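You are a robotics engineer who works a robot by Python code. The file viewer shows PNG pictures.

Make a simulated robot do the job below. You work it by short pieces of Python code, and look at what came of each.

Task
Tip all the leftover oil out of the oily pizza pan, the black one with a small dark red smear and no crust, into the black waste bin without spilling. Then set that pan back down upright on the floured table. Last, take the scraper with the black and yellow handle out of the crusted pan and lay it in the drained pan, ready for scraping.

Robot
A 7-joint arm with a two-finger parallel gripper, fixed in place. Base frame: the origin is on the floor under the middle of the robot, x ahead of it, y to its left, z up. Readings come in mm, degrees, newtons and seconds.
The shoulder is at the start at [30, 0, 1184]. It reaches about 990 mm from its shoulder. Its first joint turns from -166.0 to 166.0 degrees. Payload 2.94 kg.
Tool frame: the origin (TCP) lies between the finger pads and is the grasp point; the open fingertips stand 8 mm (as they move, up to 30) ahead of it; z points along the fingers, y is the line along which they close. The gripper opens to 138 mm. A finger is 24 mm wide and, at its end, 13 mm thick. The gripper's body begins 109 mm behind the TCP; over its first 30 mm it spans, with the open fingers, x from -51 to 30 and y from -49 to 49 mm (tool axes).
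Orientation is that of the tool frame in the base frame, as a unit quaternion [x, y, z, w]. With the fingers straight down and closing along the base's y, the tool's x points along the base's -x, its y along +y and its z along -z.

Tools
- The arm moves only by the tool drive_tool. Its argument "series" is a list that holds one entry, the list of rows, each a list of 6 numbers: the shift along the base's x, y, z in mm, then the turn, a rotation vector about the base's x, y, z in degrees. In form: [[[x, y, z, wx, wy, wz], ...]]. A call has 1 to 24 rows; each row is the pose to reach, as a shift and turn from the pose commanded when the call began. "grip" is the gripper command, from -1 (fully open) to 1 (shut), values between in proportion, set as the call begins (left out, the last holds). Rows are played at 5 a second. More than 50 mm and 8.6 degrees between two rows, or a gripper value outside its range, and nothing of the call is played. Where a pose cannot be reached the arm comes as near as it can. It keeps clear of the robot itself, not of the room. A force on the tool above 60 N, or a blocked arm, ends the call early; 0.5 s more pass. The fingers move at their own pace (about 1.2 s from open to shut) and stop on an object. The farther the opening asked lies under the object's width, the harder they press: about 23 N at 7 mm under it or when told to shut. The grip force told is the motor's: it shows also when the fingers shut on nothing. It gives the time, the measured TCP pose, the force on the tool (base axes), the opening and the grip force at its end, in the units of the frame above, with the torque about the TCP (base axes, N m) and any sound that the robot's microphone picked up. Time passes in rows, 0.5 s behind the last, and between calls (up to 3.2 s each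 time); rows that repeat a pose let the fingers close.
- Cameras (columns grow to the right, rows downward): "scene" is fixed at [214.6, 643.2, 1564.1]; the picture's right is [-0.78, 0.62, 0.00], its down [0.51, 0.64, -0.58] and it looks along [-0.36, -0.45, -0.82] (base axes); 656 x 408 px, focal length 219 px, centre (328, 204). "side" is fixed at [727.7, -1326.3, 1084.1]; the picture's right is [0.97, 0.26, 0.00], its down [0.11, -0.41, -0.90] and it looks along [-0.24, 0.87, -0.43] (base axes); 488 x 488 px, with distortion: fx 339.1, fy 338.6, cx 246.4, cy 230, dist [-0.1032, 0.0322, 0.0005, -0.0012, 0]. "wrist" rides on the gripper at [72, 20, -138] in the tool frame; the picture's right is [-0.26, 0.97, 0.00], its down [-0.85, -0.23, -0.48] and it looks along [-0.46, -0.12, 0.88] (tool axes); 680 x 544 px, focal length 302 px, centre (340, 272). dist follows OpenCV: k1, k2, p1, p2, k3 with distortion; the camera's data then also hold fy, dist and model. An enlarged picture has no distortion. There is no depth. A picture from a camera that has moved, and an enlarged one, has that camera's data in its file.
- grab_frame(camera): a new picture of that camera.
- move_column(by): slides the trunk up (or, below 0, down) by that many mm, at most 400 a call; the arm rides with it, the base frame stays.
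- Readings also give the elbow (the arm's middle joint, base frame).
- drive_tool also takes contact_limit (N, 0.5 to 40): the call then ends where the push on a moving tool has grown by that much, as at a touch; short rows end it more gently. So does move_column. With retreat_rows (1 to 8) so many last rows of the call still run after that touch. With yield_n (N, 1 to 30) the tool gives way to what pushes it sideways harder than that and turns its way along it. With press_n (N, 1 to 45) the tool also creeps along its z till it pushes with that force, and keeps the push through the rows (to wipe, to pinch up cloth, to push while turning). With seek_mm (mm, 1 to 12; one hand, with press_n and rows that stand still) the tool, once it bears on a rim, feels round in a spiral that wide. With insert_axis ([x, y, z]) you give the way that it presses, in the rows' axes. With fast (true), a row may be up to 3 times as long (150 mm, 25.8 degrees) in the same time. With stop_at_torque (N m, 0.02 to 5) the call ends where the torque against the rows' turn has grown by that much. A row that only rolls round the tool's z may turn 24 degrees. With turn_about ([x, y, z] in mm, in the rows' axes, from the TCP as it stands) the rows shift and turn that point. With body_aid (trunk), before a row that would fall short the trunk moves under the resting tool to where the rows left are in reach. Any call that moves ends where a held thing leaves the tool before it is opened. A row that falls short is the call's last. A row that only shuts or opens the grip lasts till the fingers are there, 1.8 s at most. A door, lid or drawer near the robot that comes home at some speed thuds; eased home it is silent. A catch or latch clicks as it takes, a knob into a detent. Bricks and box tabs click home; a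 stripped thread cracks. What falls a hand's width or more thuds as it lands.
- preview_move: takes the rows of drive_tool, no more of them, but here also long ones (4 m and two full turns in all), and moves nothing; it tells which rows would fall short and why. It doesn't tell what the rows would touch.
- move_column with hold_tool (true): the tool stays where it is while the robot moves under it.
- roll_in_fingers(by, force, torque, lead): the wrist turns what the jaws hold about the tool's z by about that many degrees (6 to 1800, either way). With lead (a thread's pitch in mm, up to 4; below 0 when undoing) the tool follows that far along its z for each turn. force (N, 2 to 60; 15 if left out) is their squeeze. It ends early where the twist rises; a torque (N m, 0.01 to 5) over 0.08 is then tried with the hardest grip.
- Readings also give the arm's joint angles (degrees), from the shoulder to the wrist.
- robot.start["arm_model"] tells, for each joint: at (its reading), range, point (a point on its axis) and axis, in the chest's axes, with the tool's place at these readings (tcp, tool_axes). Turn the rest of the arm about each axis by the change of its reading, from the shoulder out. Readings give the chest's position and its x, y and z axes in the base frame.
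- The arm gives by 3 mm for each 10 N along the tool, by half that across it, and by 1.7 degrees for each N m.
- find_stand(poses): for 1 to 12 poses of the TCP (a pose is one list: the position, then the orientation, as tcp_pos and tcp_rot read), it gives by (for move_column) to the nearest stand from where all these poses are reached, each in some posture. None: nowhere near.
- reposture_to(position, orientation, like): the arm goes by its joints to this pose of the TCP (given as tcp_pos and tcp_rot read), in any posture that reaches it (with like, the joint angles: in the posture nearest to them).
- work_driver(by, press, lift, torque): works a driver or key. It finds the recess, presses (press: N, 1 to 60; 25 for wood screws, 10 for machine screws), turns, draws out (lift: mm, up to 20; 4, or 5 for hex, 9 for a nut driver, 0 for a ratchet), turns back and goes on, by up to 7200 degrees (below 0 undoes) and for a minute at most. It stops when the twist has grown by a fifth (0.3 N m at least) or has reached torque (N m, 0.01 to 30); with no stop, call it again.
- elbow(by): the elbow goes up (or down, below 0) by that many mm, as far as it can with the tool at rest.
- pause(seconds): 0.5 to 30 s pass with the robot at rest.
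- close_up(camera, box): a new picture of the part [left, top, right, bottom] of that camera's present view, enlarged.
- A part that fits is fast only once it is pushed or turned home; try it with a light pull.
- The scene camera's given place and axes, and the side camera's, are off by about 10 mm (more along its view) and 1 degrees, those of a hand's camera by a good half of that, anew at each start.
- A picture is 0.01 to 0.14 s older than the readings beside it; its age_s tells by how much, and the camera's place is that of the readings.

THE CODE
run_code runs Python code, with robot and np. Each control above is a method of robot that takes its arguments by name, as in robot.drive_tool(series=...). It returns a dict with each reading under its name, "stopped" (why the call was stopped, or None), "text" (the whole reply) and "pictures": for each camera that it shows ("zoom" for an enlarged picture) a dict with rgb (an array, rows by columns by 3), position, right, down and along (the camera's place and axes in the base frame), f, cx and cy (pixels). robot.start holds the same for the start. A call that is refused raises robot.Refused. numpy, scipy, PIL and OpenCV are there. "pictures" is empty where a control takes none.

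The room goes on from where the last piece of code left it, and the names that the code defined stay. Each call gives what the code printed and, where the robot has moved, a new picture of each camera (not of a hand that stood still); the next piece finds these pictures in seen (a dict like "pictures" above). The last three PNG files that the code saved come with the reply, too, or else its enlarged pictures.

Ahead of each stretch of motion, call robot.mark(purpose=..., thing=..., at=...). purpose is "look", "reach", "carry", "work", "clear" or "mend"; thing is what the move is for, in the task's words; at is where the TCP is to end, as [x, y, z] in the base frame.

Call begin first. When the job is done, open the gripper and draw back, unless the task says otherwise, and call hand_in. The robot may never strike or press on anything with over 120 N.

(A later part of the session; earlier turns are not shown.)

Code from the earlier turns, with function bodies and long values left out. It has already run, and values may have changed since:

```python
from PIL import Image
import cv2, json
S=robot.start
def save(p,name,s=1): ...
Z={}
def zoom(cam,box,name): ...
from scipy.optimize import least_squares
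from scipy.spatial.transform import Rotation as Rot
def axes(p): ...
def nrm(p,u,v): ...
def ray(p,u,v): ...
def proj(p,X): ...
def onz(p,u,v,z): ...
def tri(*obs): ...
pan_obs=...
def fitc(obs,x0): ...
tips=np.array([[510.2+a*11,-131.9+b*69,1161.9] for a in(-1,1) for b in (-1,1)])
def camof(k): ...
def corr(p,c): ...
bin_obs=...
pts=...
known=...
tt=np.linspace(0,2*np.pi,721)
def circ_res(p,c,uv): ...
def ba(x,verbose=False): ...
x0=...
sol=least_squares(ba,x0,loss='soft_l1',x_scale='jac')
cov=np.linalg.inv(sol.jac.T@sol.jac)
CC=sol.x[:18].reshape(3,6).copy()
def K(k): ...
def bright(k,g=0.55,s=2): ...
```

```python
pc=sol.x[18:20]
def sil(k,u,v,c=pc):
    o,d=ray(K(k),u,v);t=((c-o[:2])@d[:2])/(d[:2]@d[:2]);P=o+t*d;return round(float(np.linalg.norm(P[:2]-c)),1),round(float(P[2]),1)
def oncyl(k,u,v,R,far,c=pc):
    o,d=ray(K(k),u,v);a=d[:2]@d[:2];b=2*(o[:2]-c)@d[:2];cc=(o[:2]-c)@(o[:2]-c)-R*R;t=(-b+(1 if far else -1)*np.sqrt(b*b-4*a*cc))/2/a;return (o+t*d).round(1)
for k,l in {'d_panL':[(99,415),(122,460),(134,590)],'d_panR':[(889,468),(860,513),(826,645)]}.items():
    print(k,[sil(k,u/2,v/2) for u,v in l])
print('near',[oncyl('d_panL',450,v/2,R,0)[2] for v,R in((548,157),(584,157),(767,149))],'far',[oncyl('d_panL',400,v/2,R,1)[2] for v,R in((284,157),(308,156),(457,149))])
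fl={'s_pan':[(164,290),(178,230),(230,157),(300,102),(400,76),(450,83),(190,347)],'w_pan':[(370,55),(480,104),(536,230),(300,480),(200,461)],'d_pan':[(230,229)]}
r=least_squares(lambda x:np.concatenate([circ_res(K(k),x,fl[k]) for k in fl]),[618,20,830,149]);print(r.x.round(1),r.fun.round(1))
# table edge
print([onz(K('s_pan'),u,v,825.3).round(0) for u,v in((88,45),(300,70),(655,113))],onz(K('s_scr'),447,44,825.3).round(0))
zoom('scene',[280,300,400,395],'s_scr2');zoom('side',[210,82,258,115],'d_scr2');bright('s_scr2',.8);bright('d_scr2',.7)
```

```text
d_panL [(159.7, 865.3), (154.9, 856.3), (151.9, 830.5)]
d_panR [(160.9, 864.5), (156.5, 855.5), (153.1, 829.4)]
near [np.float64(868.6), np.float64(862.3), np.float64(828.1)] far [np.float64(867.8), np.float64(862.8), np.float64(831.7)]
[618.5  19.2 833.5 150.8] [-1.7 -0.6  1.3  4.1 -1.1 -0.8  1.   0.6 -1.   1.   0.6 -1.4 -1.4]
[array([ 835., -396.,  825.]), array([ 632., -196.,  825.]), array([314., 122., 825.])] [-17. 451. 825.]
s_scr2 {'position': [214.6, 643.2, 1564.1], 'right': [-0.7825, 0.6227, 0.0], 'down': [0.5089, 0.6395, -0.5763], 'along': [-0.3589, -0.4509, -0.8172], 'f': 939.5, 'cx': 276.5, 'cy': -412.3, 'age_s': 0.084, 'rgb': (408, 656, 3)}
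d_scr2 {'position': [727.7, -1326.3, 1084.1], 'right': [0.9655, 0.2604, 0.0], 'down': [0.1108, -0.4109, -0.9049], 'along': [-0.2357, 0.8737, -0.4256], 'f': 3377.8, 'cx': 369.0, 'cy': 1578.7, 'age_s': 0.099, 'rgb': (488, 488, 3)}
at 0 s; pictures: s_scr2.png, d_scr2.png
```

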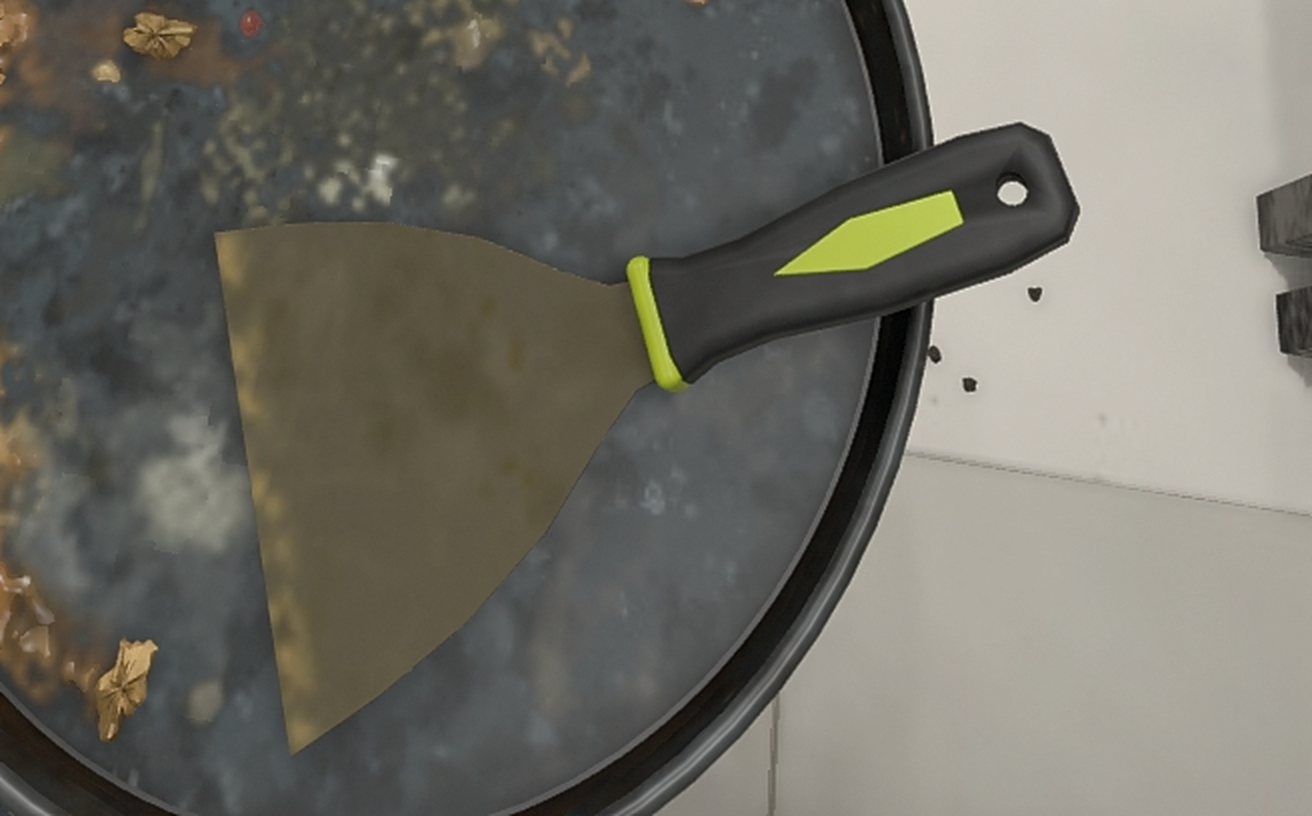

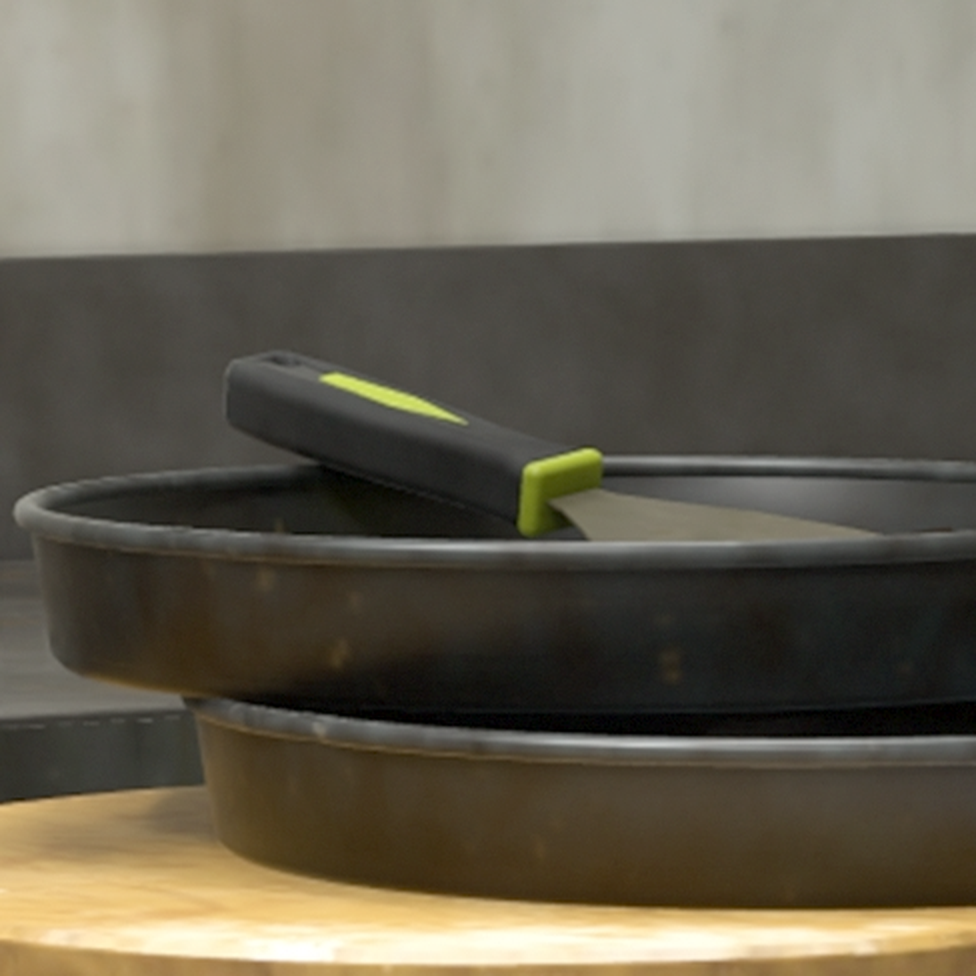

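```python
s2,d2=K('s_scr2'),K('d_scr2')
for n,a,b in [('inlay tip',(775,274),(467,424)),('inlay back near',(951,190),(320,378)),('inlay back far',(964,222),(338,373)),('hole',(1013,188),(281,358)),('collar near top',(640,264),(532,466)),('collar far top',(672,382),(594,450))]:
    print(n,tri((s2,a[0]/2,a[1]/2),(d2,b[0]/2,b[1]/2)))
cr={'s_scr':[(179,215),(200,130),(260,66),(350,36),(430,60),(485,125),(499,260),(460,340),(400,390),(335,407),(260,385),(200,315)],'d_scr':[(81,191),(383,189),(300,178),(120,182)]}
r=least_squares(lambda x:np.concatenate([circ_res(K(k),x,cr[k]) for k in cr]),[200,600,950,160]);print(r.x.round(1),r.fun.round(1));crust=r.x
for u,v in((215,233),(291,756)):print(onz(s2,u/2,v/2,crust[2]-35).round(1))
AM=S['arm_model']
def fk(q,chest=np.array([0.2,1.2,1184.7]),all=False):
    R=np.eye(3);t=np.zeros(3);P=[]
    for i in range(7):
        a=np.array(AM['axis'][i]);a=a/np.linalg.norm(a);p=np.array(AM['point'][i])
        P.append(R@p+t+chest)
        Ri=Rot.from_rotvec(a*np.radians(q[i]-AM['at'][i])).as_matrix();ti=p-Ri@p
        t=R@ti+t;R=R@Ri
    pos=R@np.array(AM['tcp'])+t+chest;M=R@np.array(AM['tool_axes']).T
    return (pos,M,P) if all else (pos,M)
print(fk(S['joint angles']))
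```

```text
inlay tip (array([132.3, 622.7, 965.4]), [0.4, 0.4])
inlay back near (array([ 84.5, 636.9, 976.2]), [0.0, 0.0])
inlay back far (array([ 87.3, 644.3, 977.2]), [0.1, 0.1])
hole (array([ 71.1, 646.1, 980.6]), [1.1, 1.1])
collar near top (array([158.2, 598.7, 956.3]), [0.4, 0.4])
collar far top (array([168.7, 624.5, 958.9]), [0.4, 0.4])
[200.9 531.  953.1 158.2] [-0.3  3.3 -0.4 -0.7 -0.7 -1.3 -0.2 -0.2  0.6  1.5 -0.7 -3.1  1.3  1.1
  0.6  0.8]
[247.2 516.3 918.1]
[293.6 626.9 918.1]
(array([ 511.47939281, -131.10165087, 1170.77245778]), array([[-9.99999284e-01,  9.10037501e-04, -8.02899065e-04],
       [ 9.09085854e-04,  9.99998910e-01,  1.18479788e-03],
       [ 8.03996393e-04,  1.18406713e-03, -9.99998981e-01]]))
at 0 s; pictures: none, as the robot has not moved
```

```python
from scipy.interpolate import PchipInterpolator, CubicSpline
Zup=np.array([0,0,1.])
def toolR(yaw,lean):
    # yaw: azimuth of d (grip -> pan centre); lean: tool tilt, + lowers far lip
    d=np.array([np.cos(np.radians(yaw)),np.sin(np.radians(yaw)),0]);y=-d;z=-Zup;x=np.cross(y,z)
    ax=np.cross(Zup,d)
    return Rot.from_rotvec(ax*np.radians(lean))*Rot.from_matrix(np.c_[x,y,z])
cmd={'p':np.array(S['tcp_pos'],float),'R':Rot.from_quat(S['tcp_rot'])}
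def rows_of(poses): return [list(map(float,np.r_[p-cmd['p'],np.degrees((R*cmd['R'].inv()).as_rotvec())].round(3))) for p,R in poses]
Rg=toolR(-90,-7);pg=np.array([618.2,20.6+156.3,865.])
lipT=Rg.inv().apply(np.array([618.2,20.6-157,867])-pg);print(lipT,Rg.as_matrix().round(2))
def pourpose(L,yaw,th):
    R=toolR(yaw,th-7);return np.array(L,float)-R.apply(lipT),R
keys=[((618,-136,917),-90,0),((455,-540,900),-112,3),((450,-540,620),-118,18),((447,-538,585),-132,38),((443,-533,575),-143,56),((447,-535,575),-158,80),((452,-535,580),-172,106)]
poses=[(pg,Rg)]+[pourpose(*k) for k in keys]
for p,R in poses:
    w=p-R.apply([0,0,272]);print(p.round(0),'edge',round((436-p[0]-p[1])/1.414),'wrist',w.round(0),np.linalg.norm(w-[30,0,1184]).round(0))
print(robot.preview_move(series=[rows_of(poses)])['text'])
```

```text
[ 1.91840921e-14 -3.11208448e+02  3.61965730e+01] [[-1.   -0.    0.  ]
 [-0.    0.99 -0.12]
 [ 0.   -0.12 -0.99]]
[618. 177. 865.] edge -254 wrist [ 618.  210. 1135.] 627.0
[618. 177. 915.] edge -254 wrist [ 618.  210. 1185.] 625.0
[ 572. -250.  914.] edge 80 wrist [ 579. -232. 1186.] 596.0
[ 590. -276.  715.] edge 86 wrist [ 566. -322.  982.] 657.0
[ 613. -354.  776.] edge 125 wrist [ 519. -458. 1009.] 692.0
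[ 584. -427.  834.] edge 197 wrist [ 420. -550. 1012.] 696.0
[ 499. -514.  883.] edge 319 wrist [ 258. -611.  963.] 689.0
[ 368. -547.  882.] edge 434 wrist [ 102. -584.  839.] 682.0
every row is in reach
at 0 s; pictures: scene, wrist, side
```

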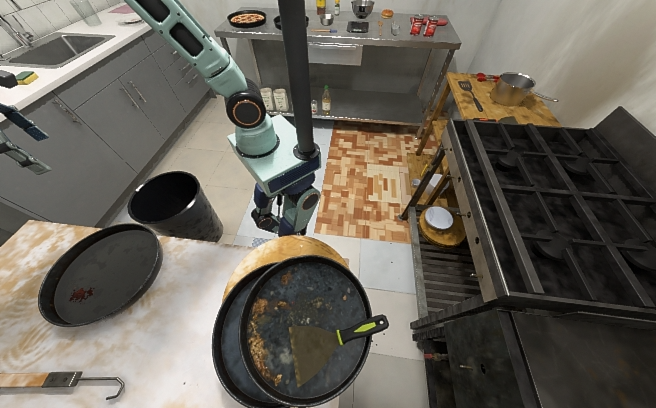

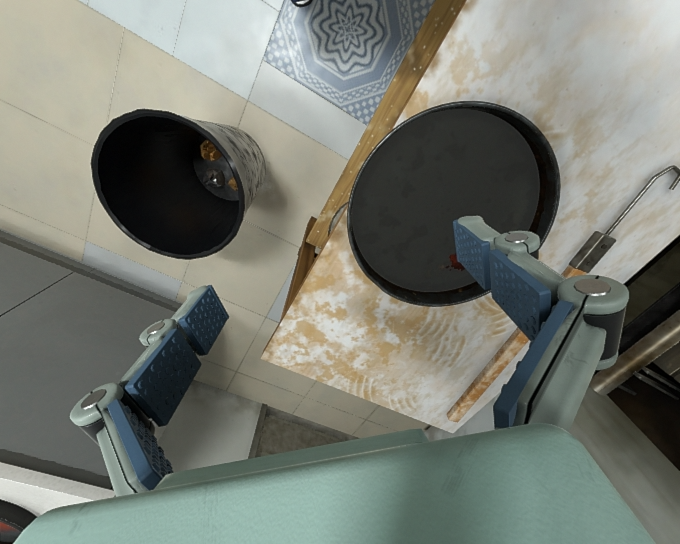

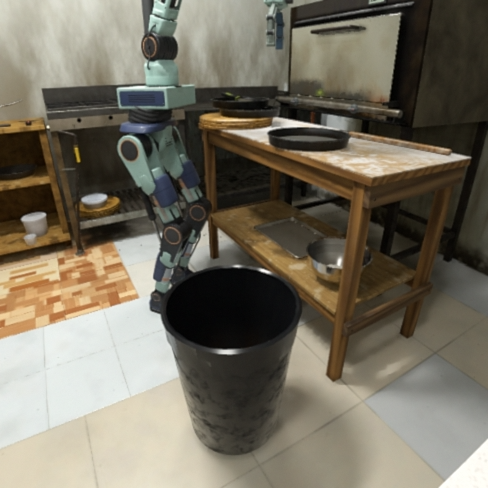

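```python
def path(keys,n,ramp=.3,wr=3.0):
    # smooth path from the commanded pose through key poses, n rows, eased ends
    P=np.array([cmd['p']]+[k[0] for k in keys],float);Rs=[cmd['R']]+[k[1] for k in keys]
    Q=np.array([r.as_quat() for r in Rs])
    for i in range(1,len(Q)):
        if Q[i]@Q[i-1]<0:Q[i]*=-1
    ds=[np.hypot(np.linalg.norm(P[i+1]-P[i]),wr*np.degrees((Rs[i+1]*Rs[i].inv()).magnitude())) for i in range(len(P)-1)]
    s=np.r_[0,np.cumsum(ds)];u=ease(n,ramp)*s[-1]
    fp=PchipInterpolator(s,P);fq=PchipInterpolator(s,Q)
    return [(fp(a),Rot.from_quat(fq(a))) for a in u]
def ease(n,ramp=.3):
    t=(np.arange(n)+.5)/n;v=np.sin(np.pi/2*np.clip(np.minimum(t,1-t)/ramp,0,1));return np.cumsum(v)/v.sum()
LOG=[]
def run(poses,**kw):
    r=robot.drive_tool(series=[rows_of(poses)],**kw);LOG.append(r)
    if r['stopped']: cmd['p']=np.array(r['tcp_pos'],float);cmd['R']=Rot.from_quat(r['tcp_rot'])
    else: cmd['p']=np.array(poses[-1][0],float);cmd['R']=poses[-1][1]
    print(r['text']);print('err',(np.array(r['tcp_pos'])-poses[-1][0]).round(1),np.degrees((Rot.from_quat(r['tcp_rot'])*poses[-1][1].inv()).as_rotvec()).round(2))
    return r
def steps(poses):
    pp=[(cmd['p'],cmd['R'])]+list(poses)
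    return [(round(float(np.linalg.norm(b[0]-a[0])),1),round(float(np.degrees((b[1]*a[1].inv()).magnitude())),1)) for a,b in zip(pp,pp[1:])]
pre=pg-Rg.apply([0,0,55])
ps=path([(np.array([600,135,1000.]),toolR(-90,-6)),(pre,Rg)],14);print(steps(ps))
robot.mark(purpose='reach',thing='oily pizza pan',at=pg.round(0).tolist())
r=run(ps,grip=0.45)
```

```text
[(8.1, 0.2), (22.9, 0.5), (33.9, 0.7), (39.6, 0.8), (40.0, 0.8), (39.2, 0.7), (38.4, 0.7), (37.7, 0.6), (37.0, 0.6), (36.2, 0.5), (36.0, 0.4), (31.8, 0.3), (21.3, 0.2), (7.4, 0.1)]
t: 3.2
tcp_pos: [619.0, 182.8, 920.6]
tcp_rot: [0.001, 0.998, -0.064, -0.001]
ft_force: [-0.5, -0.6, 0.1]
wrist_torque: [0.0, 0.02, 0.01]
gripper_width: 37.5
grasp_force: 0.1
joint angles: [-17.7, 56.4, 4.7, 67.4, -12.6, 59.5, 27.2]
elbow: [333.9, 101.6, 1353.5]
joints allow a turn about the tool's z of: [180.0, -220.0]
trunk travel left (down, up): [-405.0, 49.0]
chest position: [0.2, 1.3, 1184.7]
chest axes: [[1.0, 0.0, 0.0], [0.0, 1.0, -0.0001], [0.0, 0.0001, 1.0]]
err [ 0.8 -0.8  1. ] [-0.34  0.11 -0.12]
at 3 s; pictures: scene, wrist, side
```

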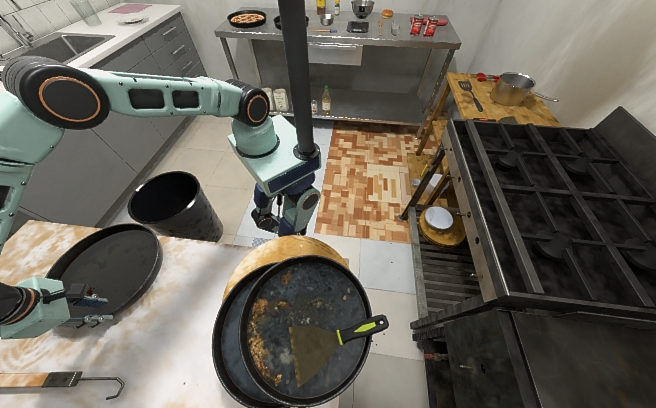

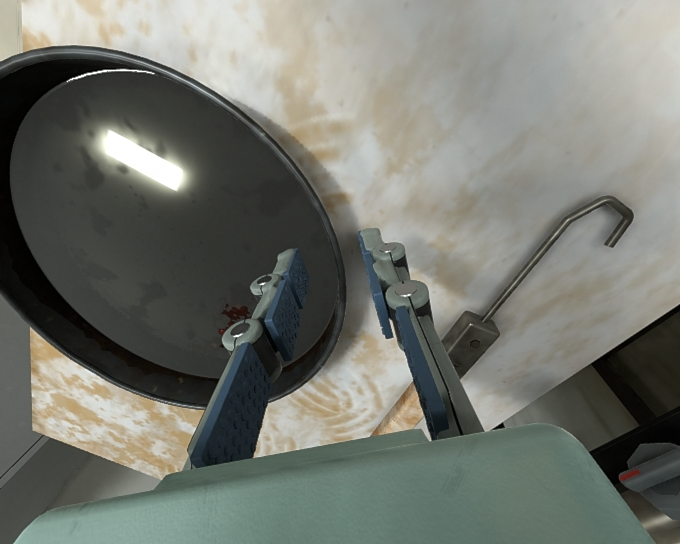

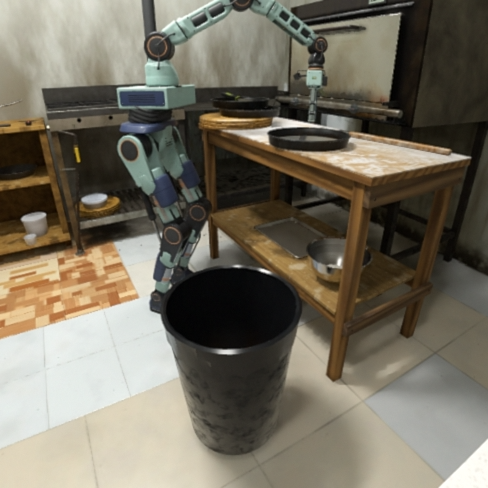

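```python
Z['w1']=seen['wrist'];T1=(np.array(r['tcp_pos']),Rot.from_quat(r['tcp_rot']))
zoom('side',[290,100,338,148],'d_f1');zoom('scene',[65,280,130,340],'s_f1')
def circ(c,R,z):return np.c_[c[0]+R*np.cos(tt),c[1]+R*np.sin(tt),np.full_like(tt,z)]
def over(k,curves=(),points=(),s=2,g=.8):
    a=(255*(np.asarray(Z[k]['rgb'])/255.)**g).astype(np.uint8);a=cv2.resize(a,None,fx=s,fy=s,interpolation=cv2.INTER_CUBIC)
    for C in curves:
        for q in proj(K(k),C[::6])*s:
            if np.all(np.abs(q)<5000):cv2.circle(a,(int(q[0]),int(q[1])),1,(0,255,0),-1)
    for q in (proj(K(k),np.array(points))*s if len(points) else []):cv2.circle(a,(int(q[0]),int(q[1])),3,(255,0,0),-1)
    Image.fromarray(a).save(k+'.png')
tp=[T1[0]+T1[1].apply([a*12,b*18.75,29]) for a in(-1,1) for b in(-1,1)]
for k in('w1','d_f1','s_f1'):over(k,[circ(pc,159.6,866.6)],tp+list(sol.x[30:].reshape(-1,3)[2:6]))
```

```text
d_f1 {'position': [727.7, -1326.3, 1084.1], 'right': [0.9655, 0.2604, 0.0], 'down': [0.1108, -0.4109, -0.9049], 'along': [-0.2357, 0.8737, -0.4256], 'f': 3277.9, 'cx': -422.3, 'cy': 1288.9, 'age_s': 0.089, 'rgb': (488, 488, 3)}
s_f1 {'position': [214.6, 643.2, 1564.1], 'right': [-0.7825, 0.6227, 0.0], 'down': [0.5089, 0.6395, -0.5763], 'along': [-0.3589, -0.4509, -0.8172], 'f': 1487.6, 'cx': 1895.4, 'cy': -516.8, 'age_s': 0.073, 'rgb': (408, 656, 3)}
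at 3 s; pictures: w1.png, d_f1.png, s_f1.png
```

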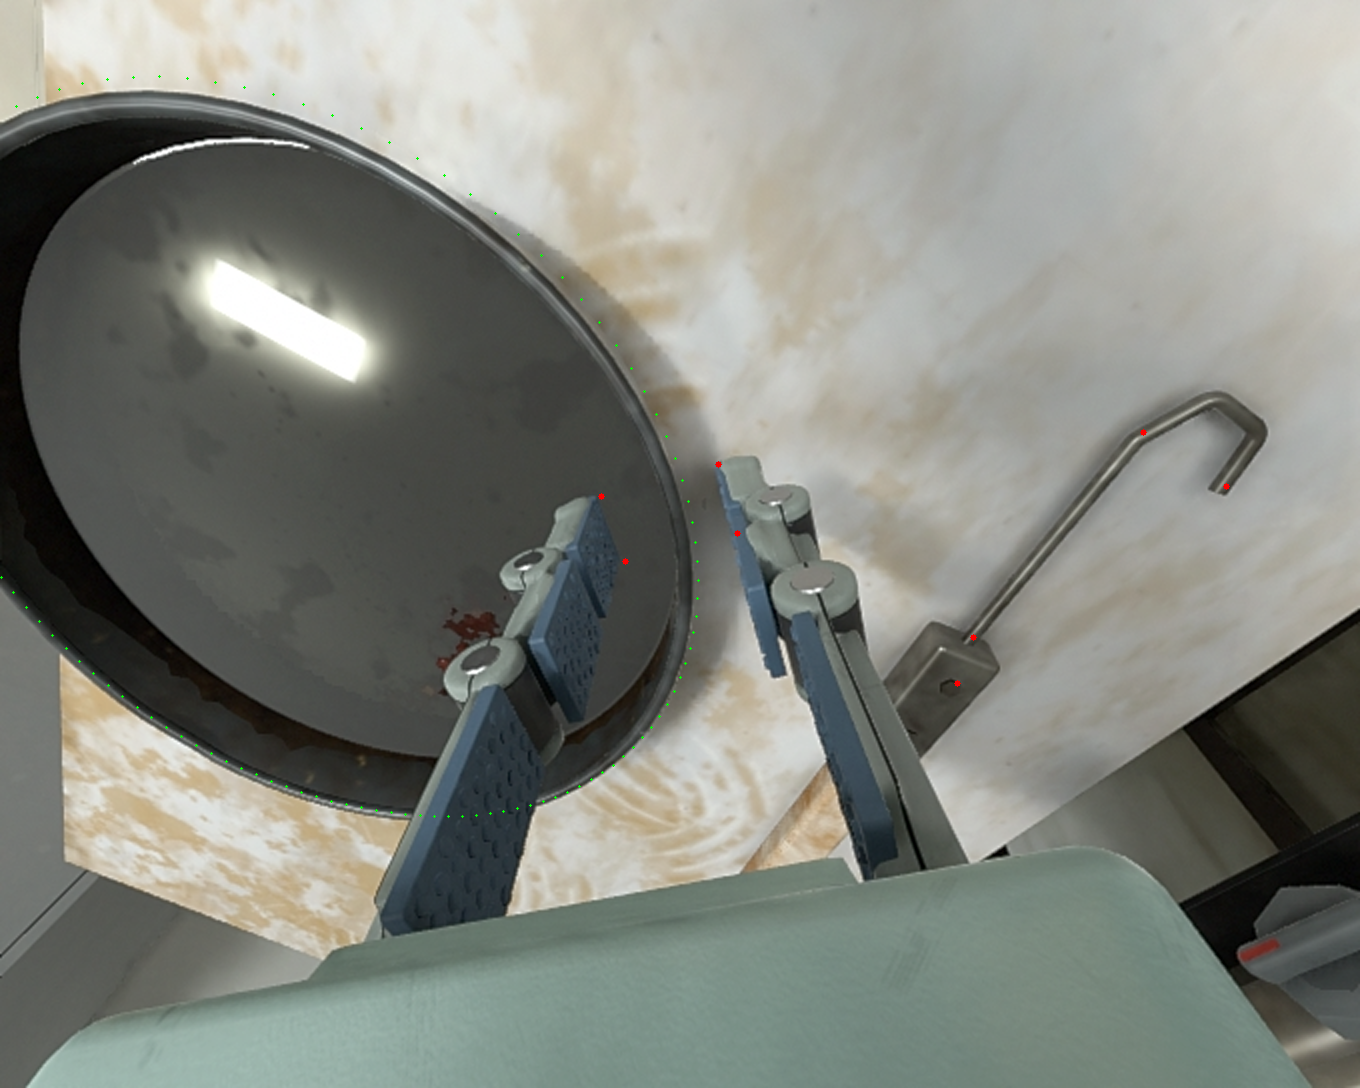

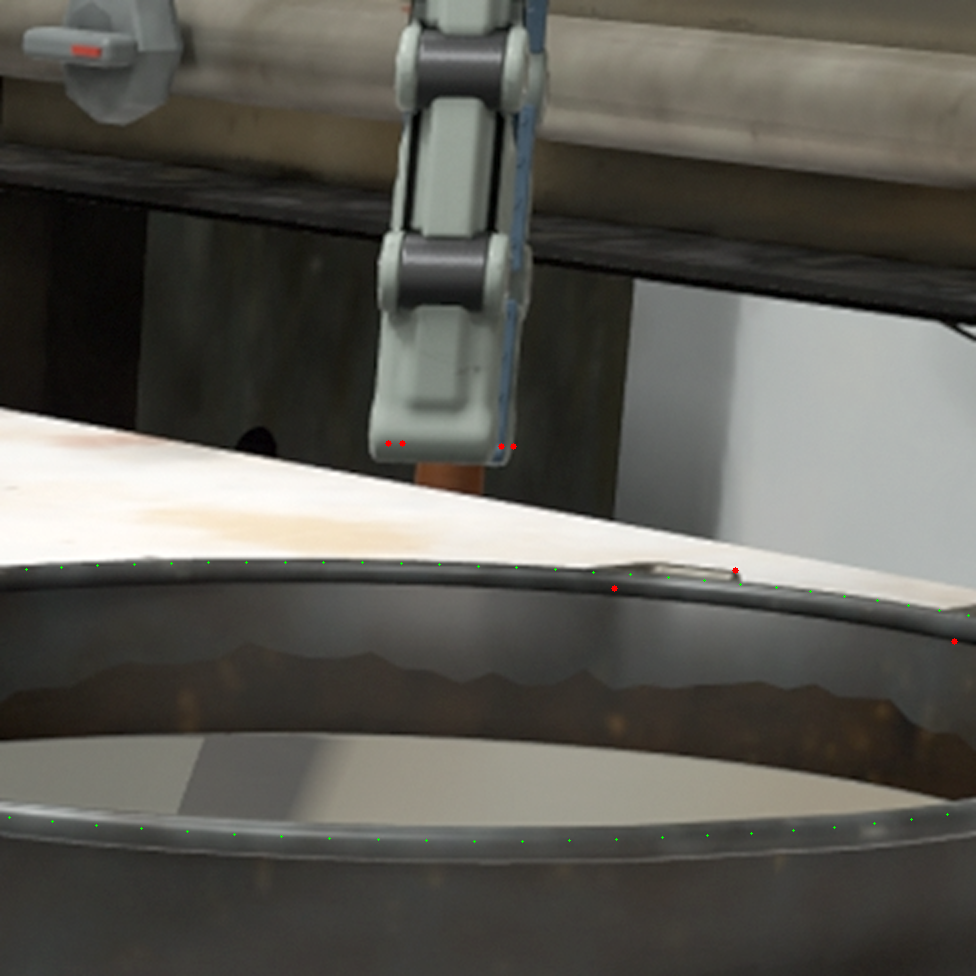

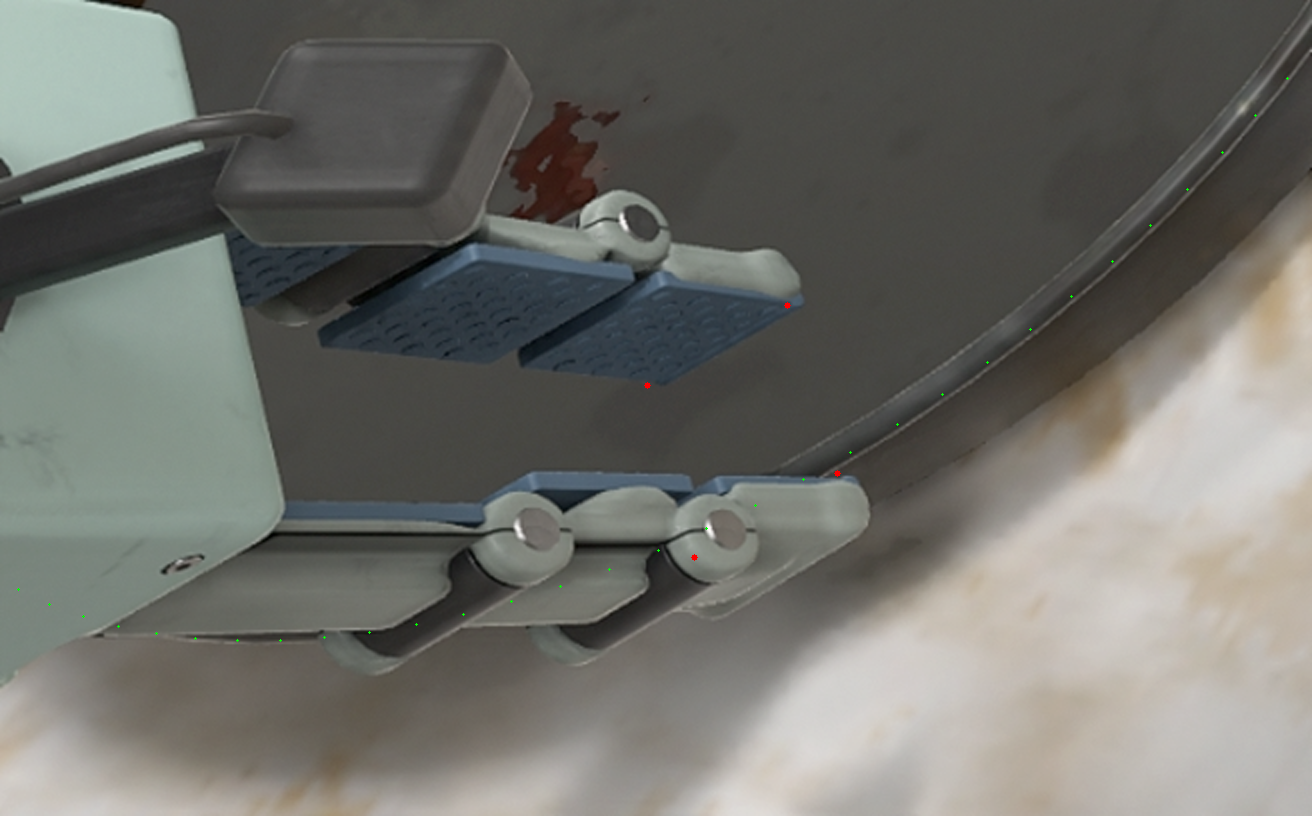

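```python
pan_obs['w1']=[(u/2,v/2) for u,v in [(0,123),(70,98),(160,90),(260,105),(380,152),(480,212),(570,298),(640,400),(683,505),(693,610),(665,710),(590,780),(380,817),(260,788),(130,714),(30,614)]]
for i,uv in zip(range(2,6),[(949,686),(1219,490),(1138,438),(969,638)]): pts[i][0].append(('w1',uv[0]/2,uv[1]/2))
pts[0][0].append(('w1',32,430))
known1=[('s_f1',803,303,(1,-1)),('s_f1',667,385,(-1,-1)),('s_f1',853,477,(1,1)),('w1',599,497,(1,-1)),('w1',619,560,(-1,-1)),('w1',716,466,(1,1)),('d_f1',506,461,(-1,1))]
def ba2(x,verbose=False):
    r=list(ba(x[:-1],verbose));cc=x[:18].reshape(3,6);r.append(x[-1]/1.)
    for k,u,v,(a,b) in known1:
        e=proj(corr(Z[k],cc[camof(k)]),T1[0]+T1[1].apply([a*(12+x[27]),b*(18.75+x[28]),30+x[-1]]))[0]-[u/2,v/2];r+=list(e/1.5)
        if verbose:print(k,e.round(1))
    return np.array(r)
sol2=least_squares(ba2,np.r_[sol.x,0],loss='soft_l1',x_scale='jac');ba2(sol2.x,True);print(sol2.x[:18].reshape(3,6).round(2),sol2.x[18:30].round(1).tolist(),sol2.x[-1])
CC=sol2.x[:18].reshape(3,6).copy();pc=sol2.x[18:20]
print('near',[oncyl('d_panL',450,v/2,R,0,pc)[2] for v,R in((548,157),(584,157),(767,149))],'far',[oncyl('d_panL',400,v/2,R,1,pc)[2] for v,R in((284,157),(308,156),(457,149))])
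for k,l in {'d_panL':[(99,415),(122,460),(134,590)],'d_panR':[(889,468),(860,513),(826,645)]}.items():
    print(k,[sil(k,u/2,v/2,pc) for u,v in l])
```

```text
s_pan [ 0.8  0.5  0.1 -0.9  0.6  0.4  0.2  1.3  0.3  0.2  4.1  4.   2.3  0.5
 -0.4 -2.  -0.4]
w_pan [-0.9  1.6  2.1  2.8  1.2 -1.7 -2.  -2.   0.   1.   0.3  0.4 -0.7  1.3
 -1.  -4.1 -2.9]
d_pan [1.4 1.  1.5 1.7 1.1 0.2 0.6]
w1 [-0.2 -1.4 -1.5 -1.1 -0.8  1.3  1.   0.1  0.1 -0.2  0.7 -1.2  1.3  3.7
  2.9 -1.2]
d_bin [ 0.3  0.8 -0.2 -0.8 -0.1 -0.8  1.   0.6 -0.5 -0.8 -1.4 -0.1  2.   0.7
 -0.9 -1. ]
w_bin [ 0.6 -1.7 -0.1  1.1  1.5 -0.5 -1.  -1.4  0.   1.5  0.8 -2.7  0.1  0.5
  0.3  2.7  0.5 -0.9]
s_bin [ 0.8 -0.2 -1.2 -0.7 -0.8  0.4  0.7 -0.4 -0.4 -1.5  2.   0.7  1.4 -0.2
 -0.2 -0. ]
s_pan [ 832. -393.  828.] [1.2 0.4]
w0 [ 832. -393.  828.] [-0.4  0.2]
d0 [ 832. -393.  828.] [ 0.2 -0.9]
w1 [ 832. -393.  828.] [ 2.1 -0.6]
w0 [1200.  -26.  828.] [0.  0.2]
d0 [1200.  -26.  828.] [-0.2  0.3]
s_hook [744. 265. 852.] [-0.6 -0.2]
w_hook [744. 265. 852.] [-0.8 -1.4]
w1 [744. 265. 852.] [2.2 0.9]
s_hook [678. 362. 841.] [ 0.8 -0.4]
w_hook [678. 362. 841.] [-0.1  0.7]
w1 [678. 362. 841.] [1.1 1.1]
s_hook [651. 335. 840.] [-0.4  0.1]
w_hook [651. 335. 840.] [-0.3 -0.6]
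w1 [651. 335. 840.] [0.2 0.1]
s_hook [730. 275. 840.] [ 0.4 -0. ]
w_hook [730. 275. 840.] [-0.1 -0. ]
w1 [730. 275. 840.] [0.3 1.5]
w_bin [ 295. -423.    0.] [-0.7  0.1]
s_bin [ 295. -423.    0.] [0.4 1.2]
w0 [ -22. -742.   -0.] [0.1 0.1]
d0 [ -22. -742.   -0.] [-0.3 -0.1]
w_bin [ 612. -727.  502.] [-0.2 -0.3]
s_bin [ 612. -727.  502.] [-0.3  0.3]
s_fing [0.1 0.6]
s_fing [ 0.7 -1.1]
d_fing [0.6 1.1]
d_fing [-2.4  0.2]
w0 [-0.1  0.3]
w0 [-0.7  0.7]
w_pan [-2.9  1.9]
s_f1 [-0.1  1. ]
s_f1 [-0.5 -0.5]
s_f1 [ 0.9 -0. ]
w1 [-0.4 -0.4]
w1 [ 1.7 -0.1]
w1 [ 1.2 -1.3]
d_f1 [ 0.2 -0.7]
[[-11.39   1.45  34.28  -0.26  -0.21  -0.54]
 [  3.42  -3.72  -6.88   0.78  -0.22   0.93]
 [  1.25  -5.69   0.39  -0.31   0.13   0.37]] [619.8, 19.6, 867.9, 159.1, 489.0, -590.3, 499.2, 197.0, 828.4, -0.2, 0.6, 0.6] 0.11550566480681551
near [np.float64(870.2), np.float64(863.9), np.float64(829.8)] far [np.float64(869.4), np.float64(864.4), np.float64(833.5)]
d_panL [(160.0, 866.6), (155.2, 857.7), (152.2, 831.8)]
d_panR [(160.1, 866.6), (155.7, 857.6), (152.3, 831.5)]
at 3 s; pictures: none, as the robot has not moved
```

```python
pg=np.array([620.3,176.2,866.5])
robot.mark(purpose='reach',thing='oily pizza pan',at=pg.round(0).tolist())
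r=run(path([(pg,Rg)],5,.4))
if not r['stopped'] and np.linalg.norm(r['ft_force'])<4:
    r=run([(pg,Rg)],grip=1)
```

```text
t: 4.7
tcp_pos: [621.2, 174.3, 866.3]
tcp_rot: [0.001, 0.998, -0.064, 0.0]
ft_force: [0.6, -0.3, 0.4]
wrist_torque: [0.02, 0.0, -0.02]
gripper_width: 37.5
grasp_force: 0.1
joint angles: [-17.3, 61.4, 4.1, 67.2, -12.9, 54.6, 27.1]
elbow: [346.5, 100.4, 1327.6]
joints allow a turn about the tool's z of: [180.0, -220.0]
trunk travel left (down, up): [-405.0, 49.0]
chest position: [0.2, 1.2, 1184.7]
chest axes: [[1.0, 0.0, 0.0], [0.0, 1.0, 0.0], [0.0, 0.0, 1.0]]
err [ 0.9 -1.9 -0.2] [-0.34 -0.01 -0.11]
t: 5.7
tcp_pos: [621.5, 174.1, 866.4]
tcp_rot: [-0.005, 0.998, -0.063, 0.0]
ft_force: [0.7, -0.1, 0.7]
mean force: [-0.22, -0.32, -0.16]
wrist_torque: [-0.07, 0.02, 0.37]
gripper_width: 4.3
grasp_force: 21.8
joint angles: [-17.2, 61.3, 4.2, 67.2, -13.0, 54.6, 26.7]
elbow: [346.5, 100.4, 1327.6]
joints allow a turn about the tool's z of: [180.0, -220.0]
trunk travel left (down, up): [-405.0, 49.0]
chest position: [0.3, 1.2, 1184.7]
chest axes: [[1.0, 0.0, -0.0001], [0.0, 1.0, 0.0], [0.0001, 0.0, 1.0]]
err [ 1.2 -2.1 -0.1] [-0.22  0.03  0.57]
at 6 s; pictures: scene, wrist, side
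```

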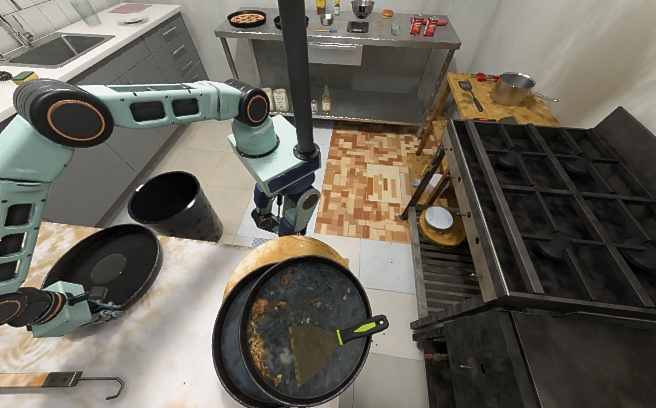

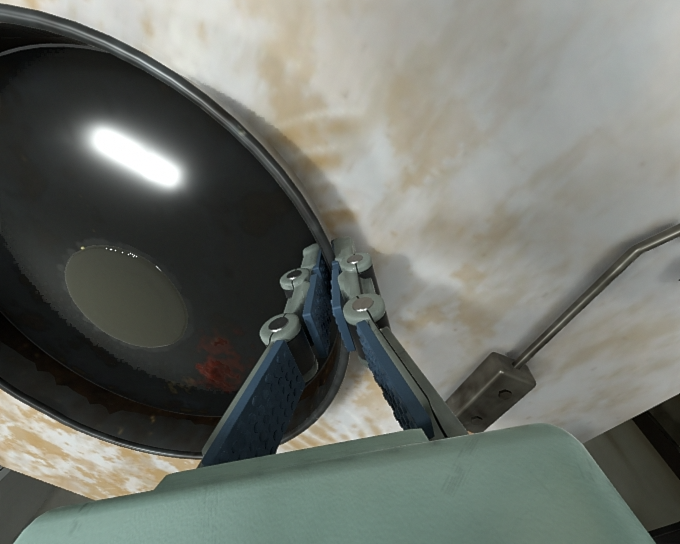

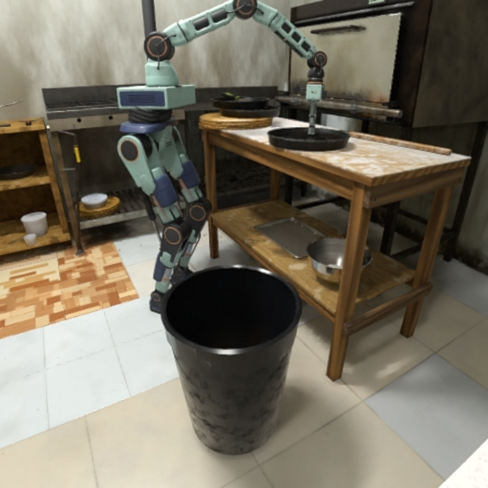

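```python
Z['w2']=seen['wrist'];T2=(np.array(r['tcp_pos']),Rot.from_quat(r['tcp_rot']))
zoom('side',[255,105,365,175],'d_p2');zoom('scene',[25,205,175,340],'s_p2')
for k in('w2','d_p2','s_p2'):over(k,[circ(pc,159.6,867.9)],g=.6)
```

```text
d_p2 {'position': [727.7, -1326.3, 1084.1], 'right': [0.9655, 0.2604, 0.0], 'down': [0.1108, -0.4109, -0.9049], 'along': [-0.2357, 0.8737, -0.4256], 'f': 1459.5, 'cx': -37.4, 'cy': 639.8, 'age_s': 0.087, 'rgb': (488, 488, 3)}
s_p2 {'position': [214.6, 643.2, 1564.1], 'right': [-0.7825, 0.6227, 0.0], 'down': [0.5089, 0.6395, -0.5763], 'along': [-0.3589, -0.4509, -0.8172], 'f': 661.2, 'cx': 991.3, 'cy': -3.0, 'age_s': 0.071, 'rgb': (408, 656, 3)}
at 7 s; pictures: w2.png, d_p2.png, s_p2.png
```

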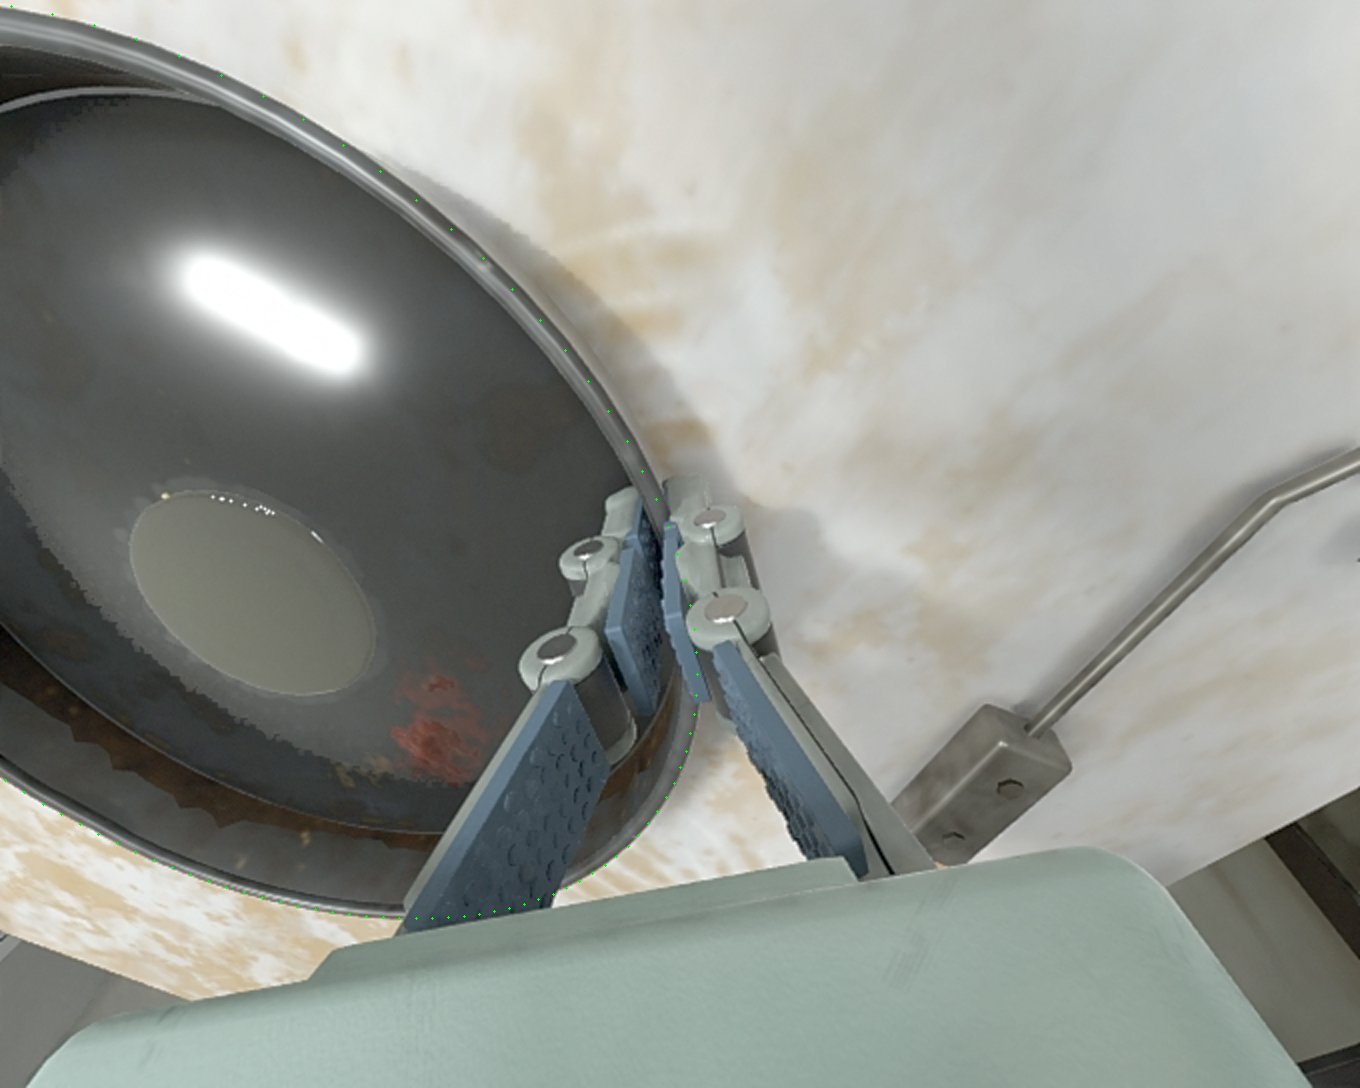

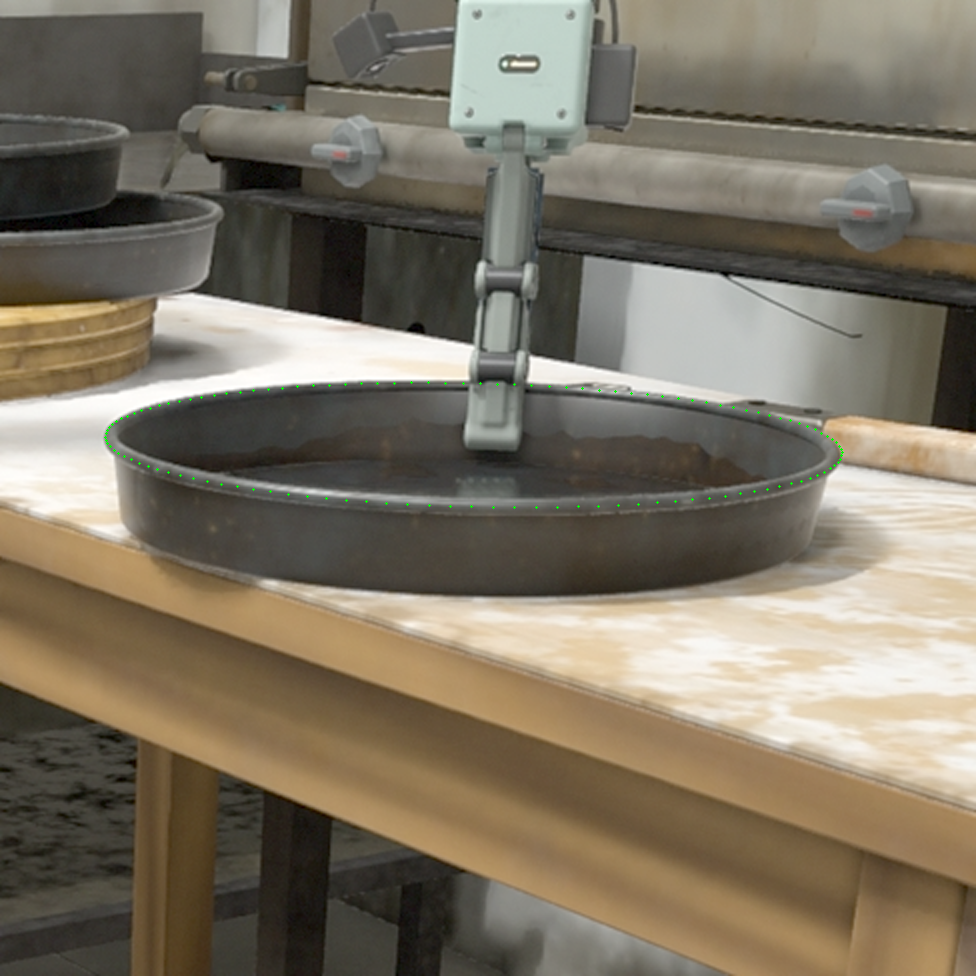

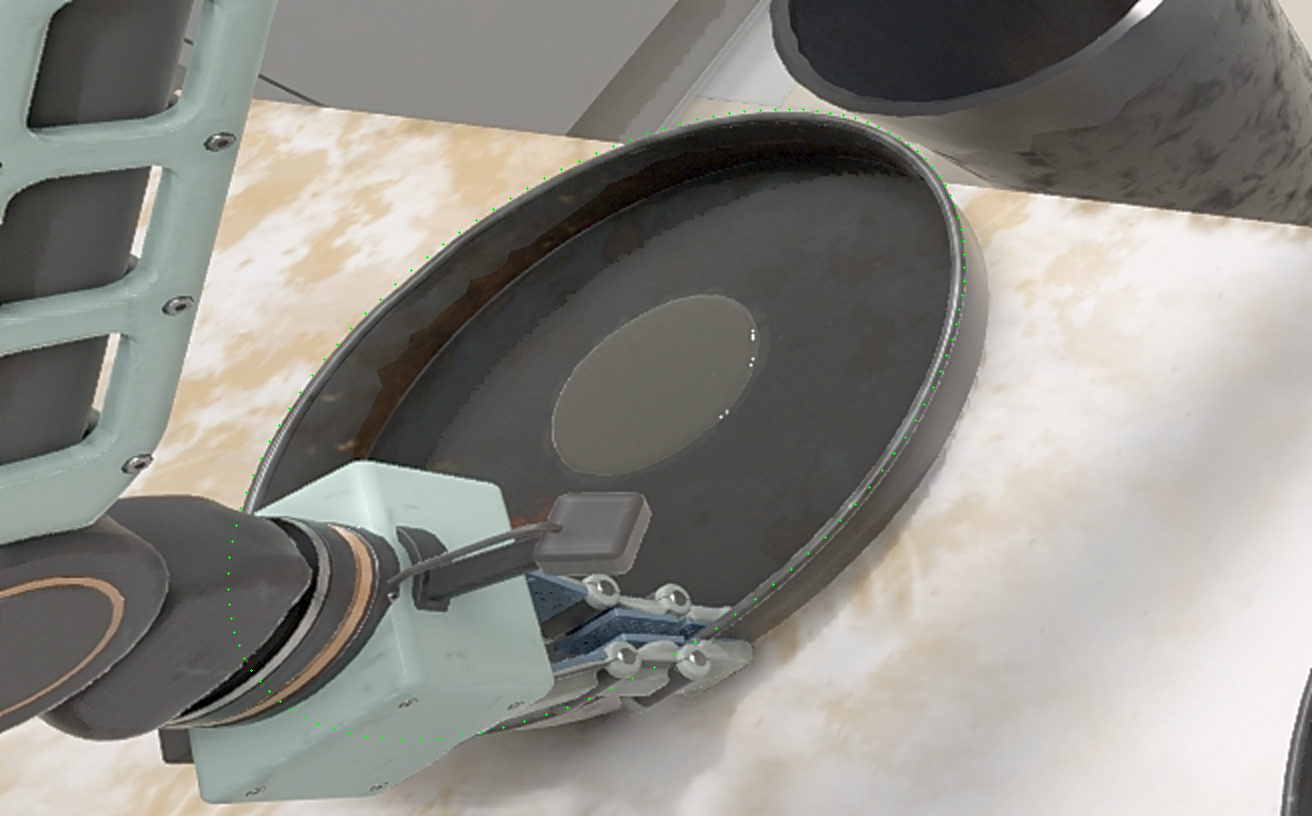

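```python
pl=pg+[0,-6,55]
robot.mark(purpose='carry',thing='oily pizza pan',at=pl.round(0).tolist())
r=run(path([(pg+[0,0,20],toolR(-90,-8.5)),(pl,toolR(-90,-9))],7,.4))
```

```text
t: 8.3
tcp_pos: [622.8, 168.6, 920.6]
tcp_rot: [0.0, 0.997, -0.08, 0.001]
ft_force: [0.6, 0.9, -5.3]
wrist_torque: [0.66, 0.0, 0.03]
gripper_width: 9.1
grasp_force: 22.4
joint angles: [-17.9, 56.2, 3.3, 67.5, -13.2, 59.9, 26.7]
elbow: [332.8, 99.6, 1354.8]
joints allow a turn about the tool's z of: [180.0, -220.0]
trunk travel left (down, up): [-405.0, 49.0]
chest position: [-0.2, 1.3, 1184.5]
chest axes: [[1.0, 0.0, -0.0006], [0.0, 1.0, -0.0002], [0.0006, 0.0002, 1.0]]
err [ 2.5 -1.6 -0.9] [-0.18 -0.11  0.01]
at 9 s; pictures: scene, wrist, side
```

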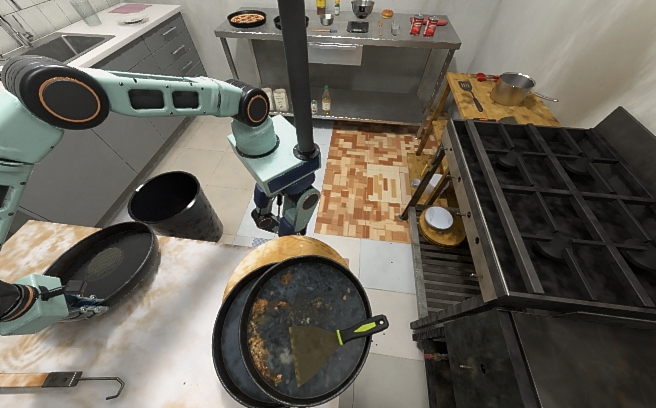

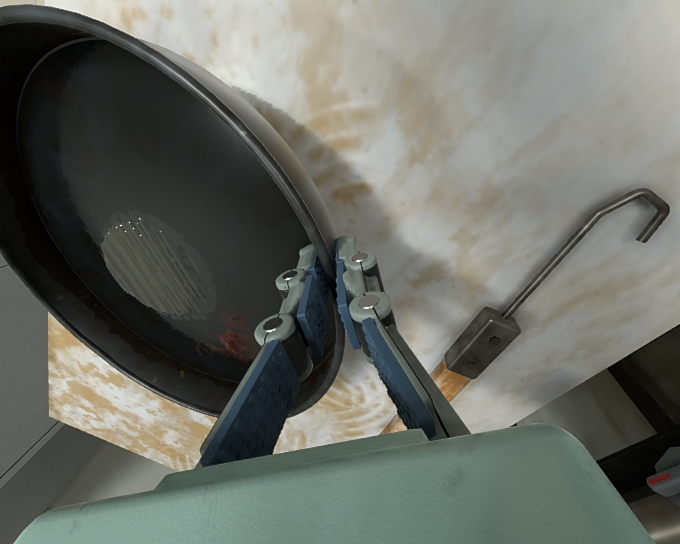

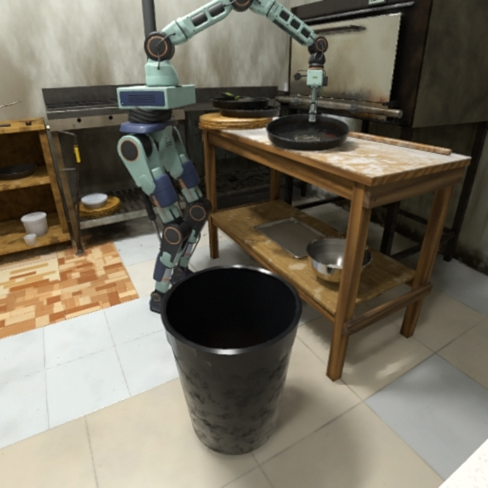

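```python
Z['w3']=seen['wrist'];T3=(np.array(r['tcp_pos']),Rot.from_quat(r['tcp_rot']))
zoom('side',[255,95,365,175],'d_p3');zoom('scene',[25,205,175,340],'s_p3');zoom('wrist',[250,200,420,360],'w_g3')
for k in('w_g3','d_p3','s_p3'):over(k,[],g=.6)
```

```text
d_p3 {'position': [727.7, -1326.3, 1084.1], 'right': [0.9655, 0.2604, 0.0], 'down': [0.1108, -0.4109, -0.9049], 'along': [-0.2357, 0.8737, -0.4256], 'f': 1455.9, 'cx': -37.3, 'cy': 661.6, 'age_s': 0.072, 'rgb': (488, 488, 3)}
s_p3 {'position': [214.6, 643.2, 1564.1], 'right': [-0.7825, 0.6227, 0.0], 'down': [0.5089, 0.6395, -0.5763], 'along': [-0.3589, -0.4509, -0.8172], 'f': 661.2, 'cx': 991.3, 'cy': -3.0, 'age_s': 0.056, 'rgb': (408, 656, 3)}
w_g3 {'position': [550.8, 212.4, 1055.4], 'right': [0.2593, 0.9537, -0.1526], 'down': [0.8477, -0.149, 0.5091], 'along': [0.4628, -0.2614, -0.847], 'f': 1026.6, 'cx': 357.0, 'cy': 244.8, 'age_s': 0.034, 'rgb': (544, 680, 3)}
at 10 s; pictures: w_g3.png, d_p3.png, s_p3.png
```

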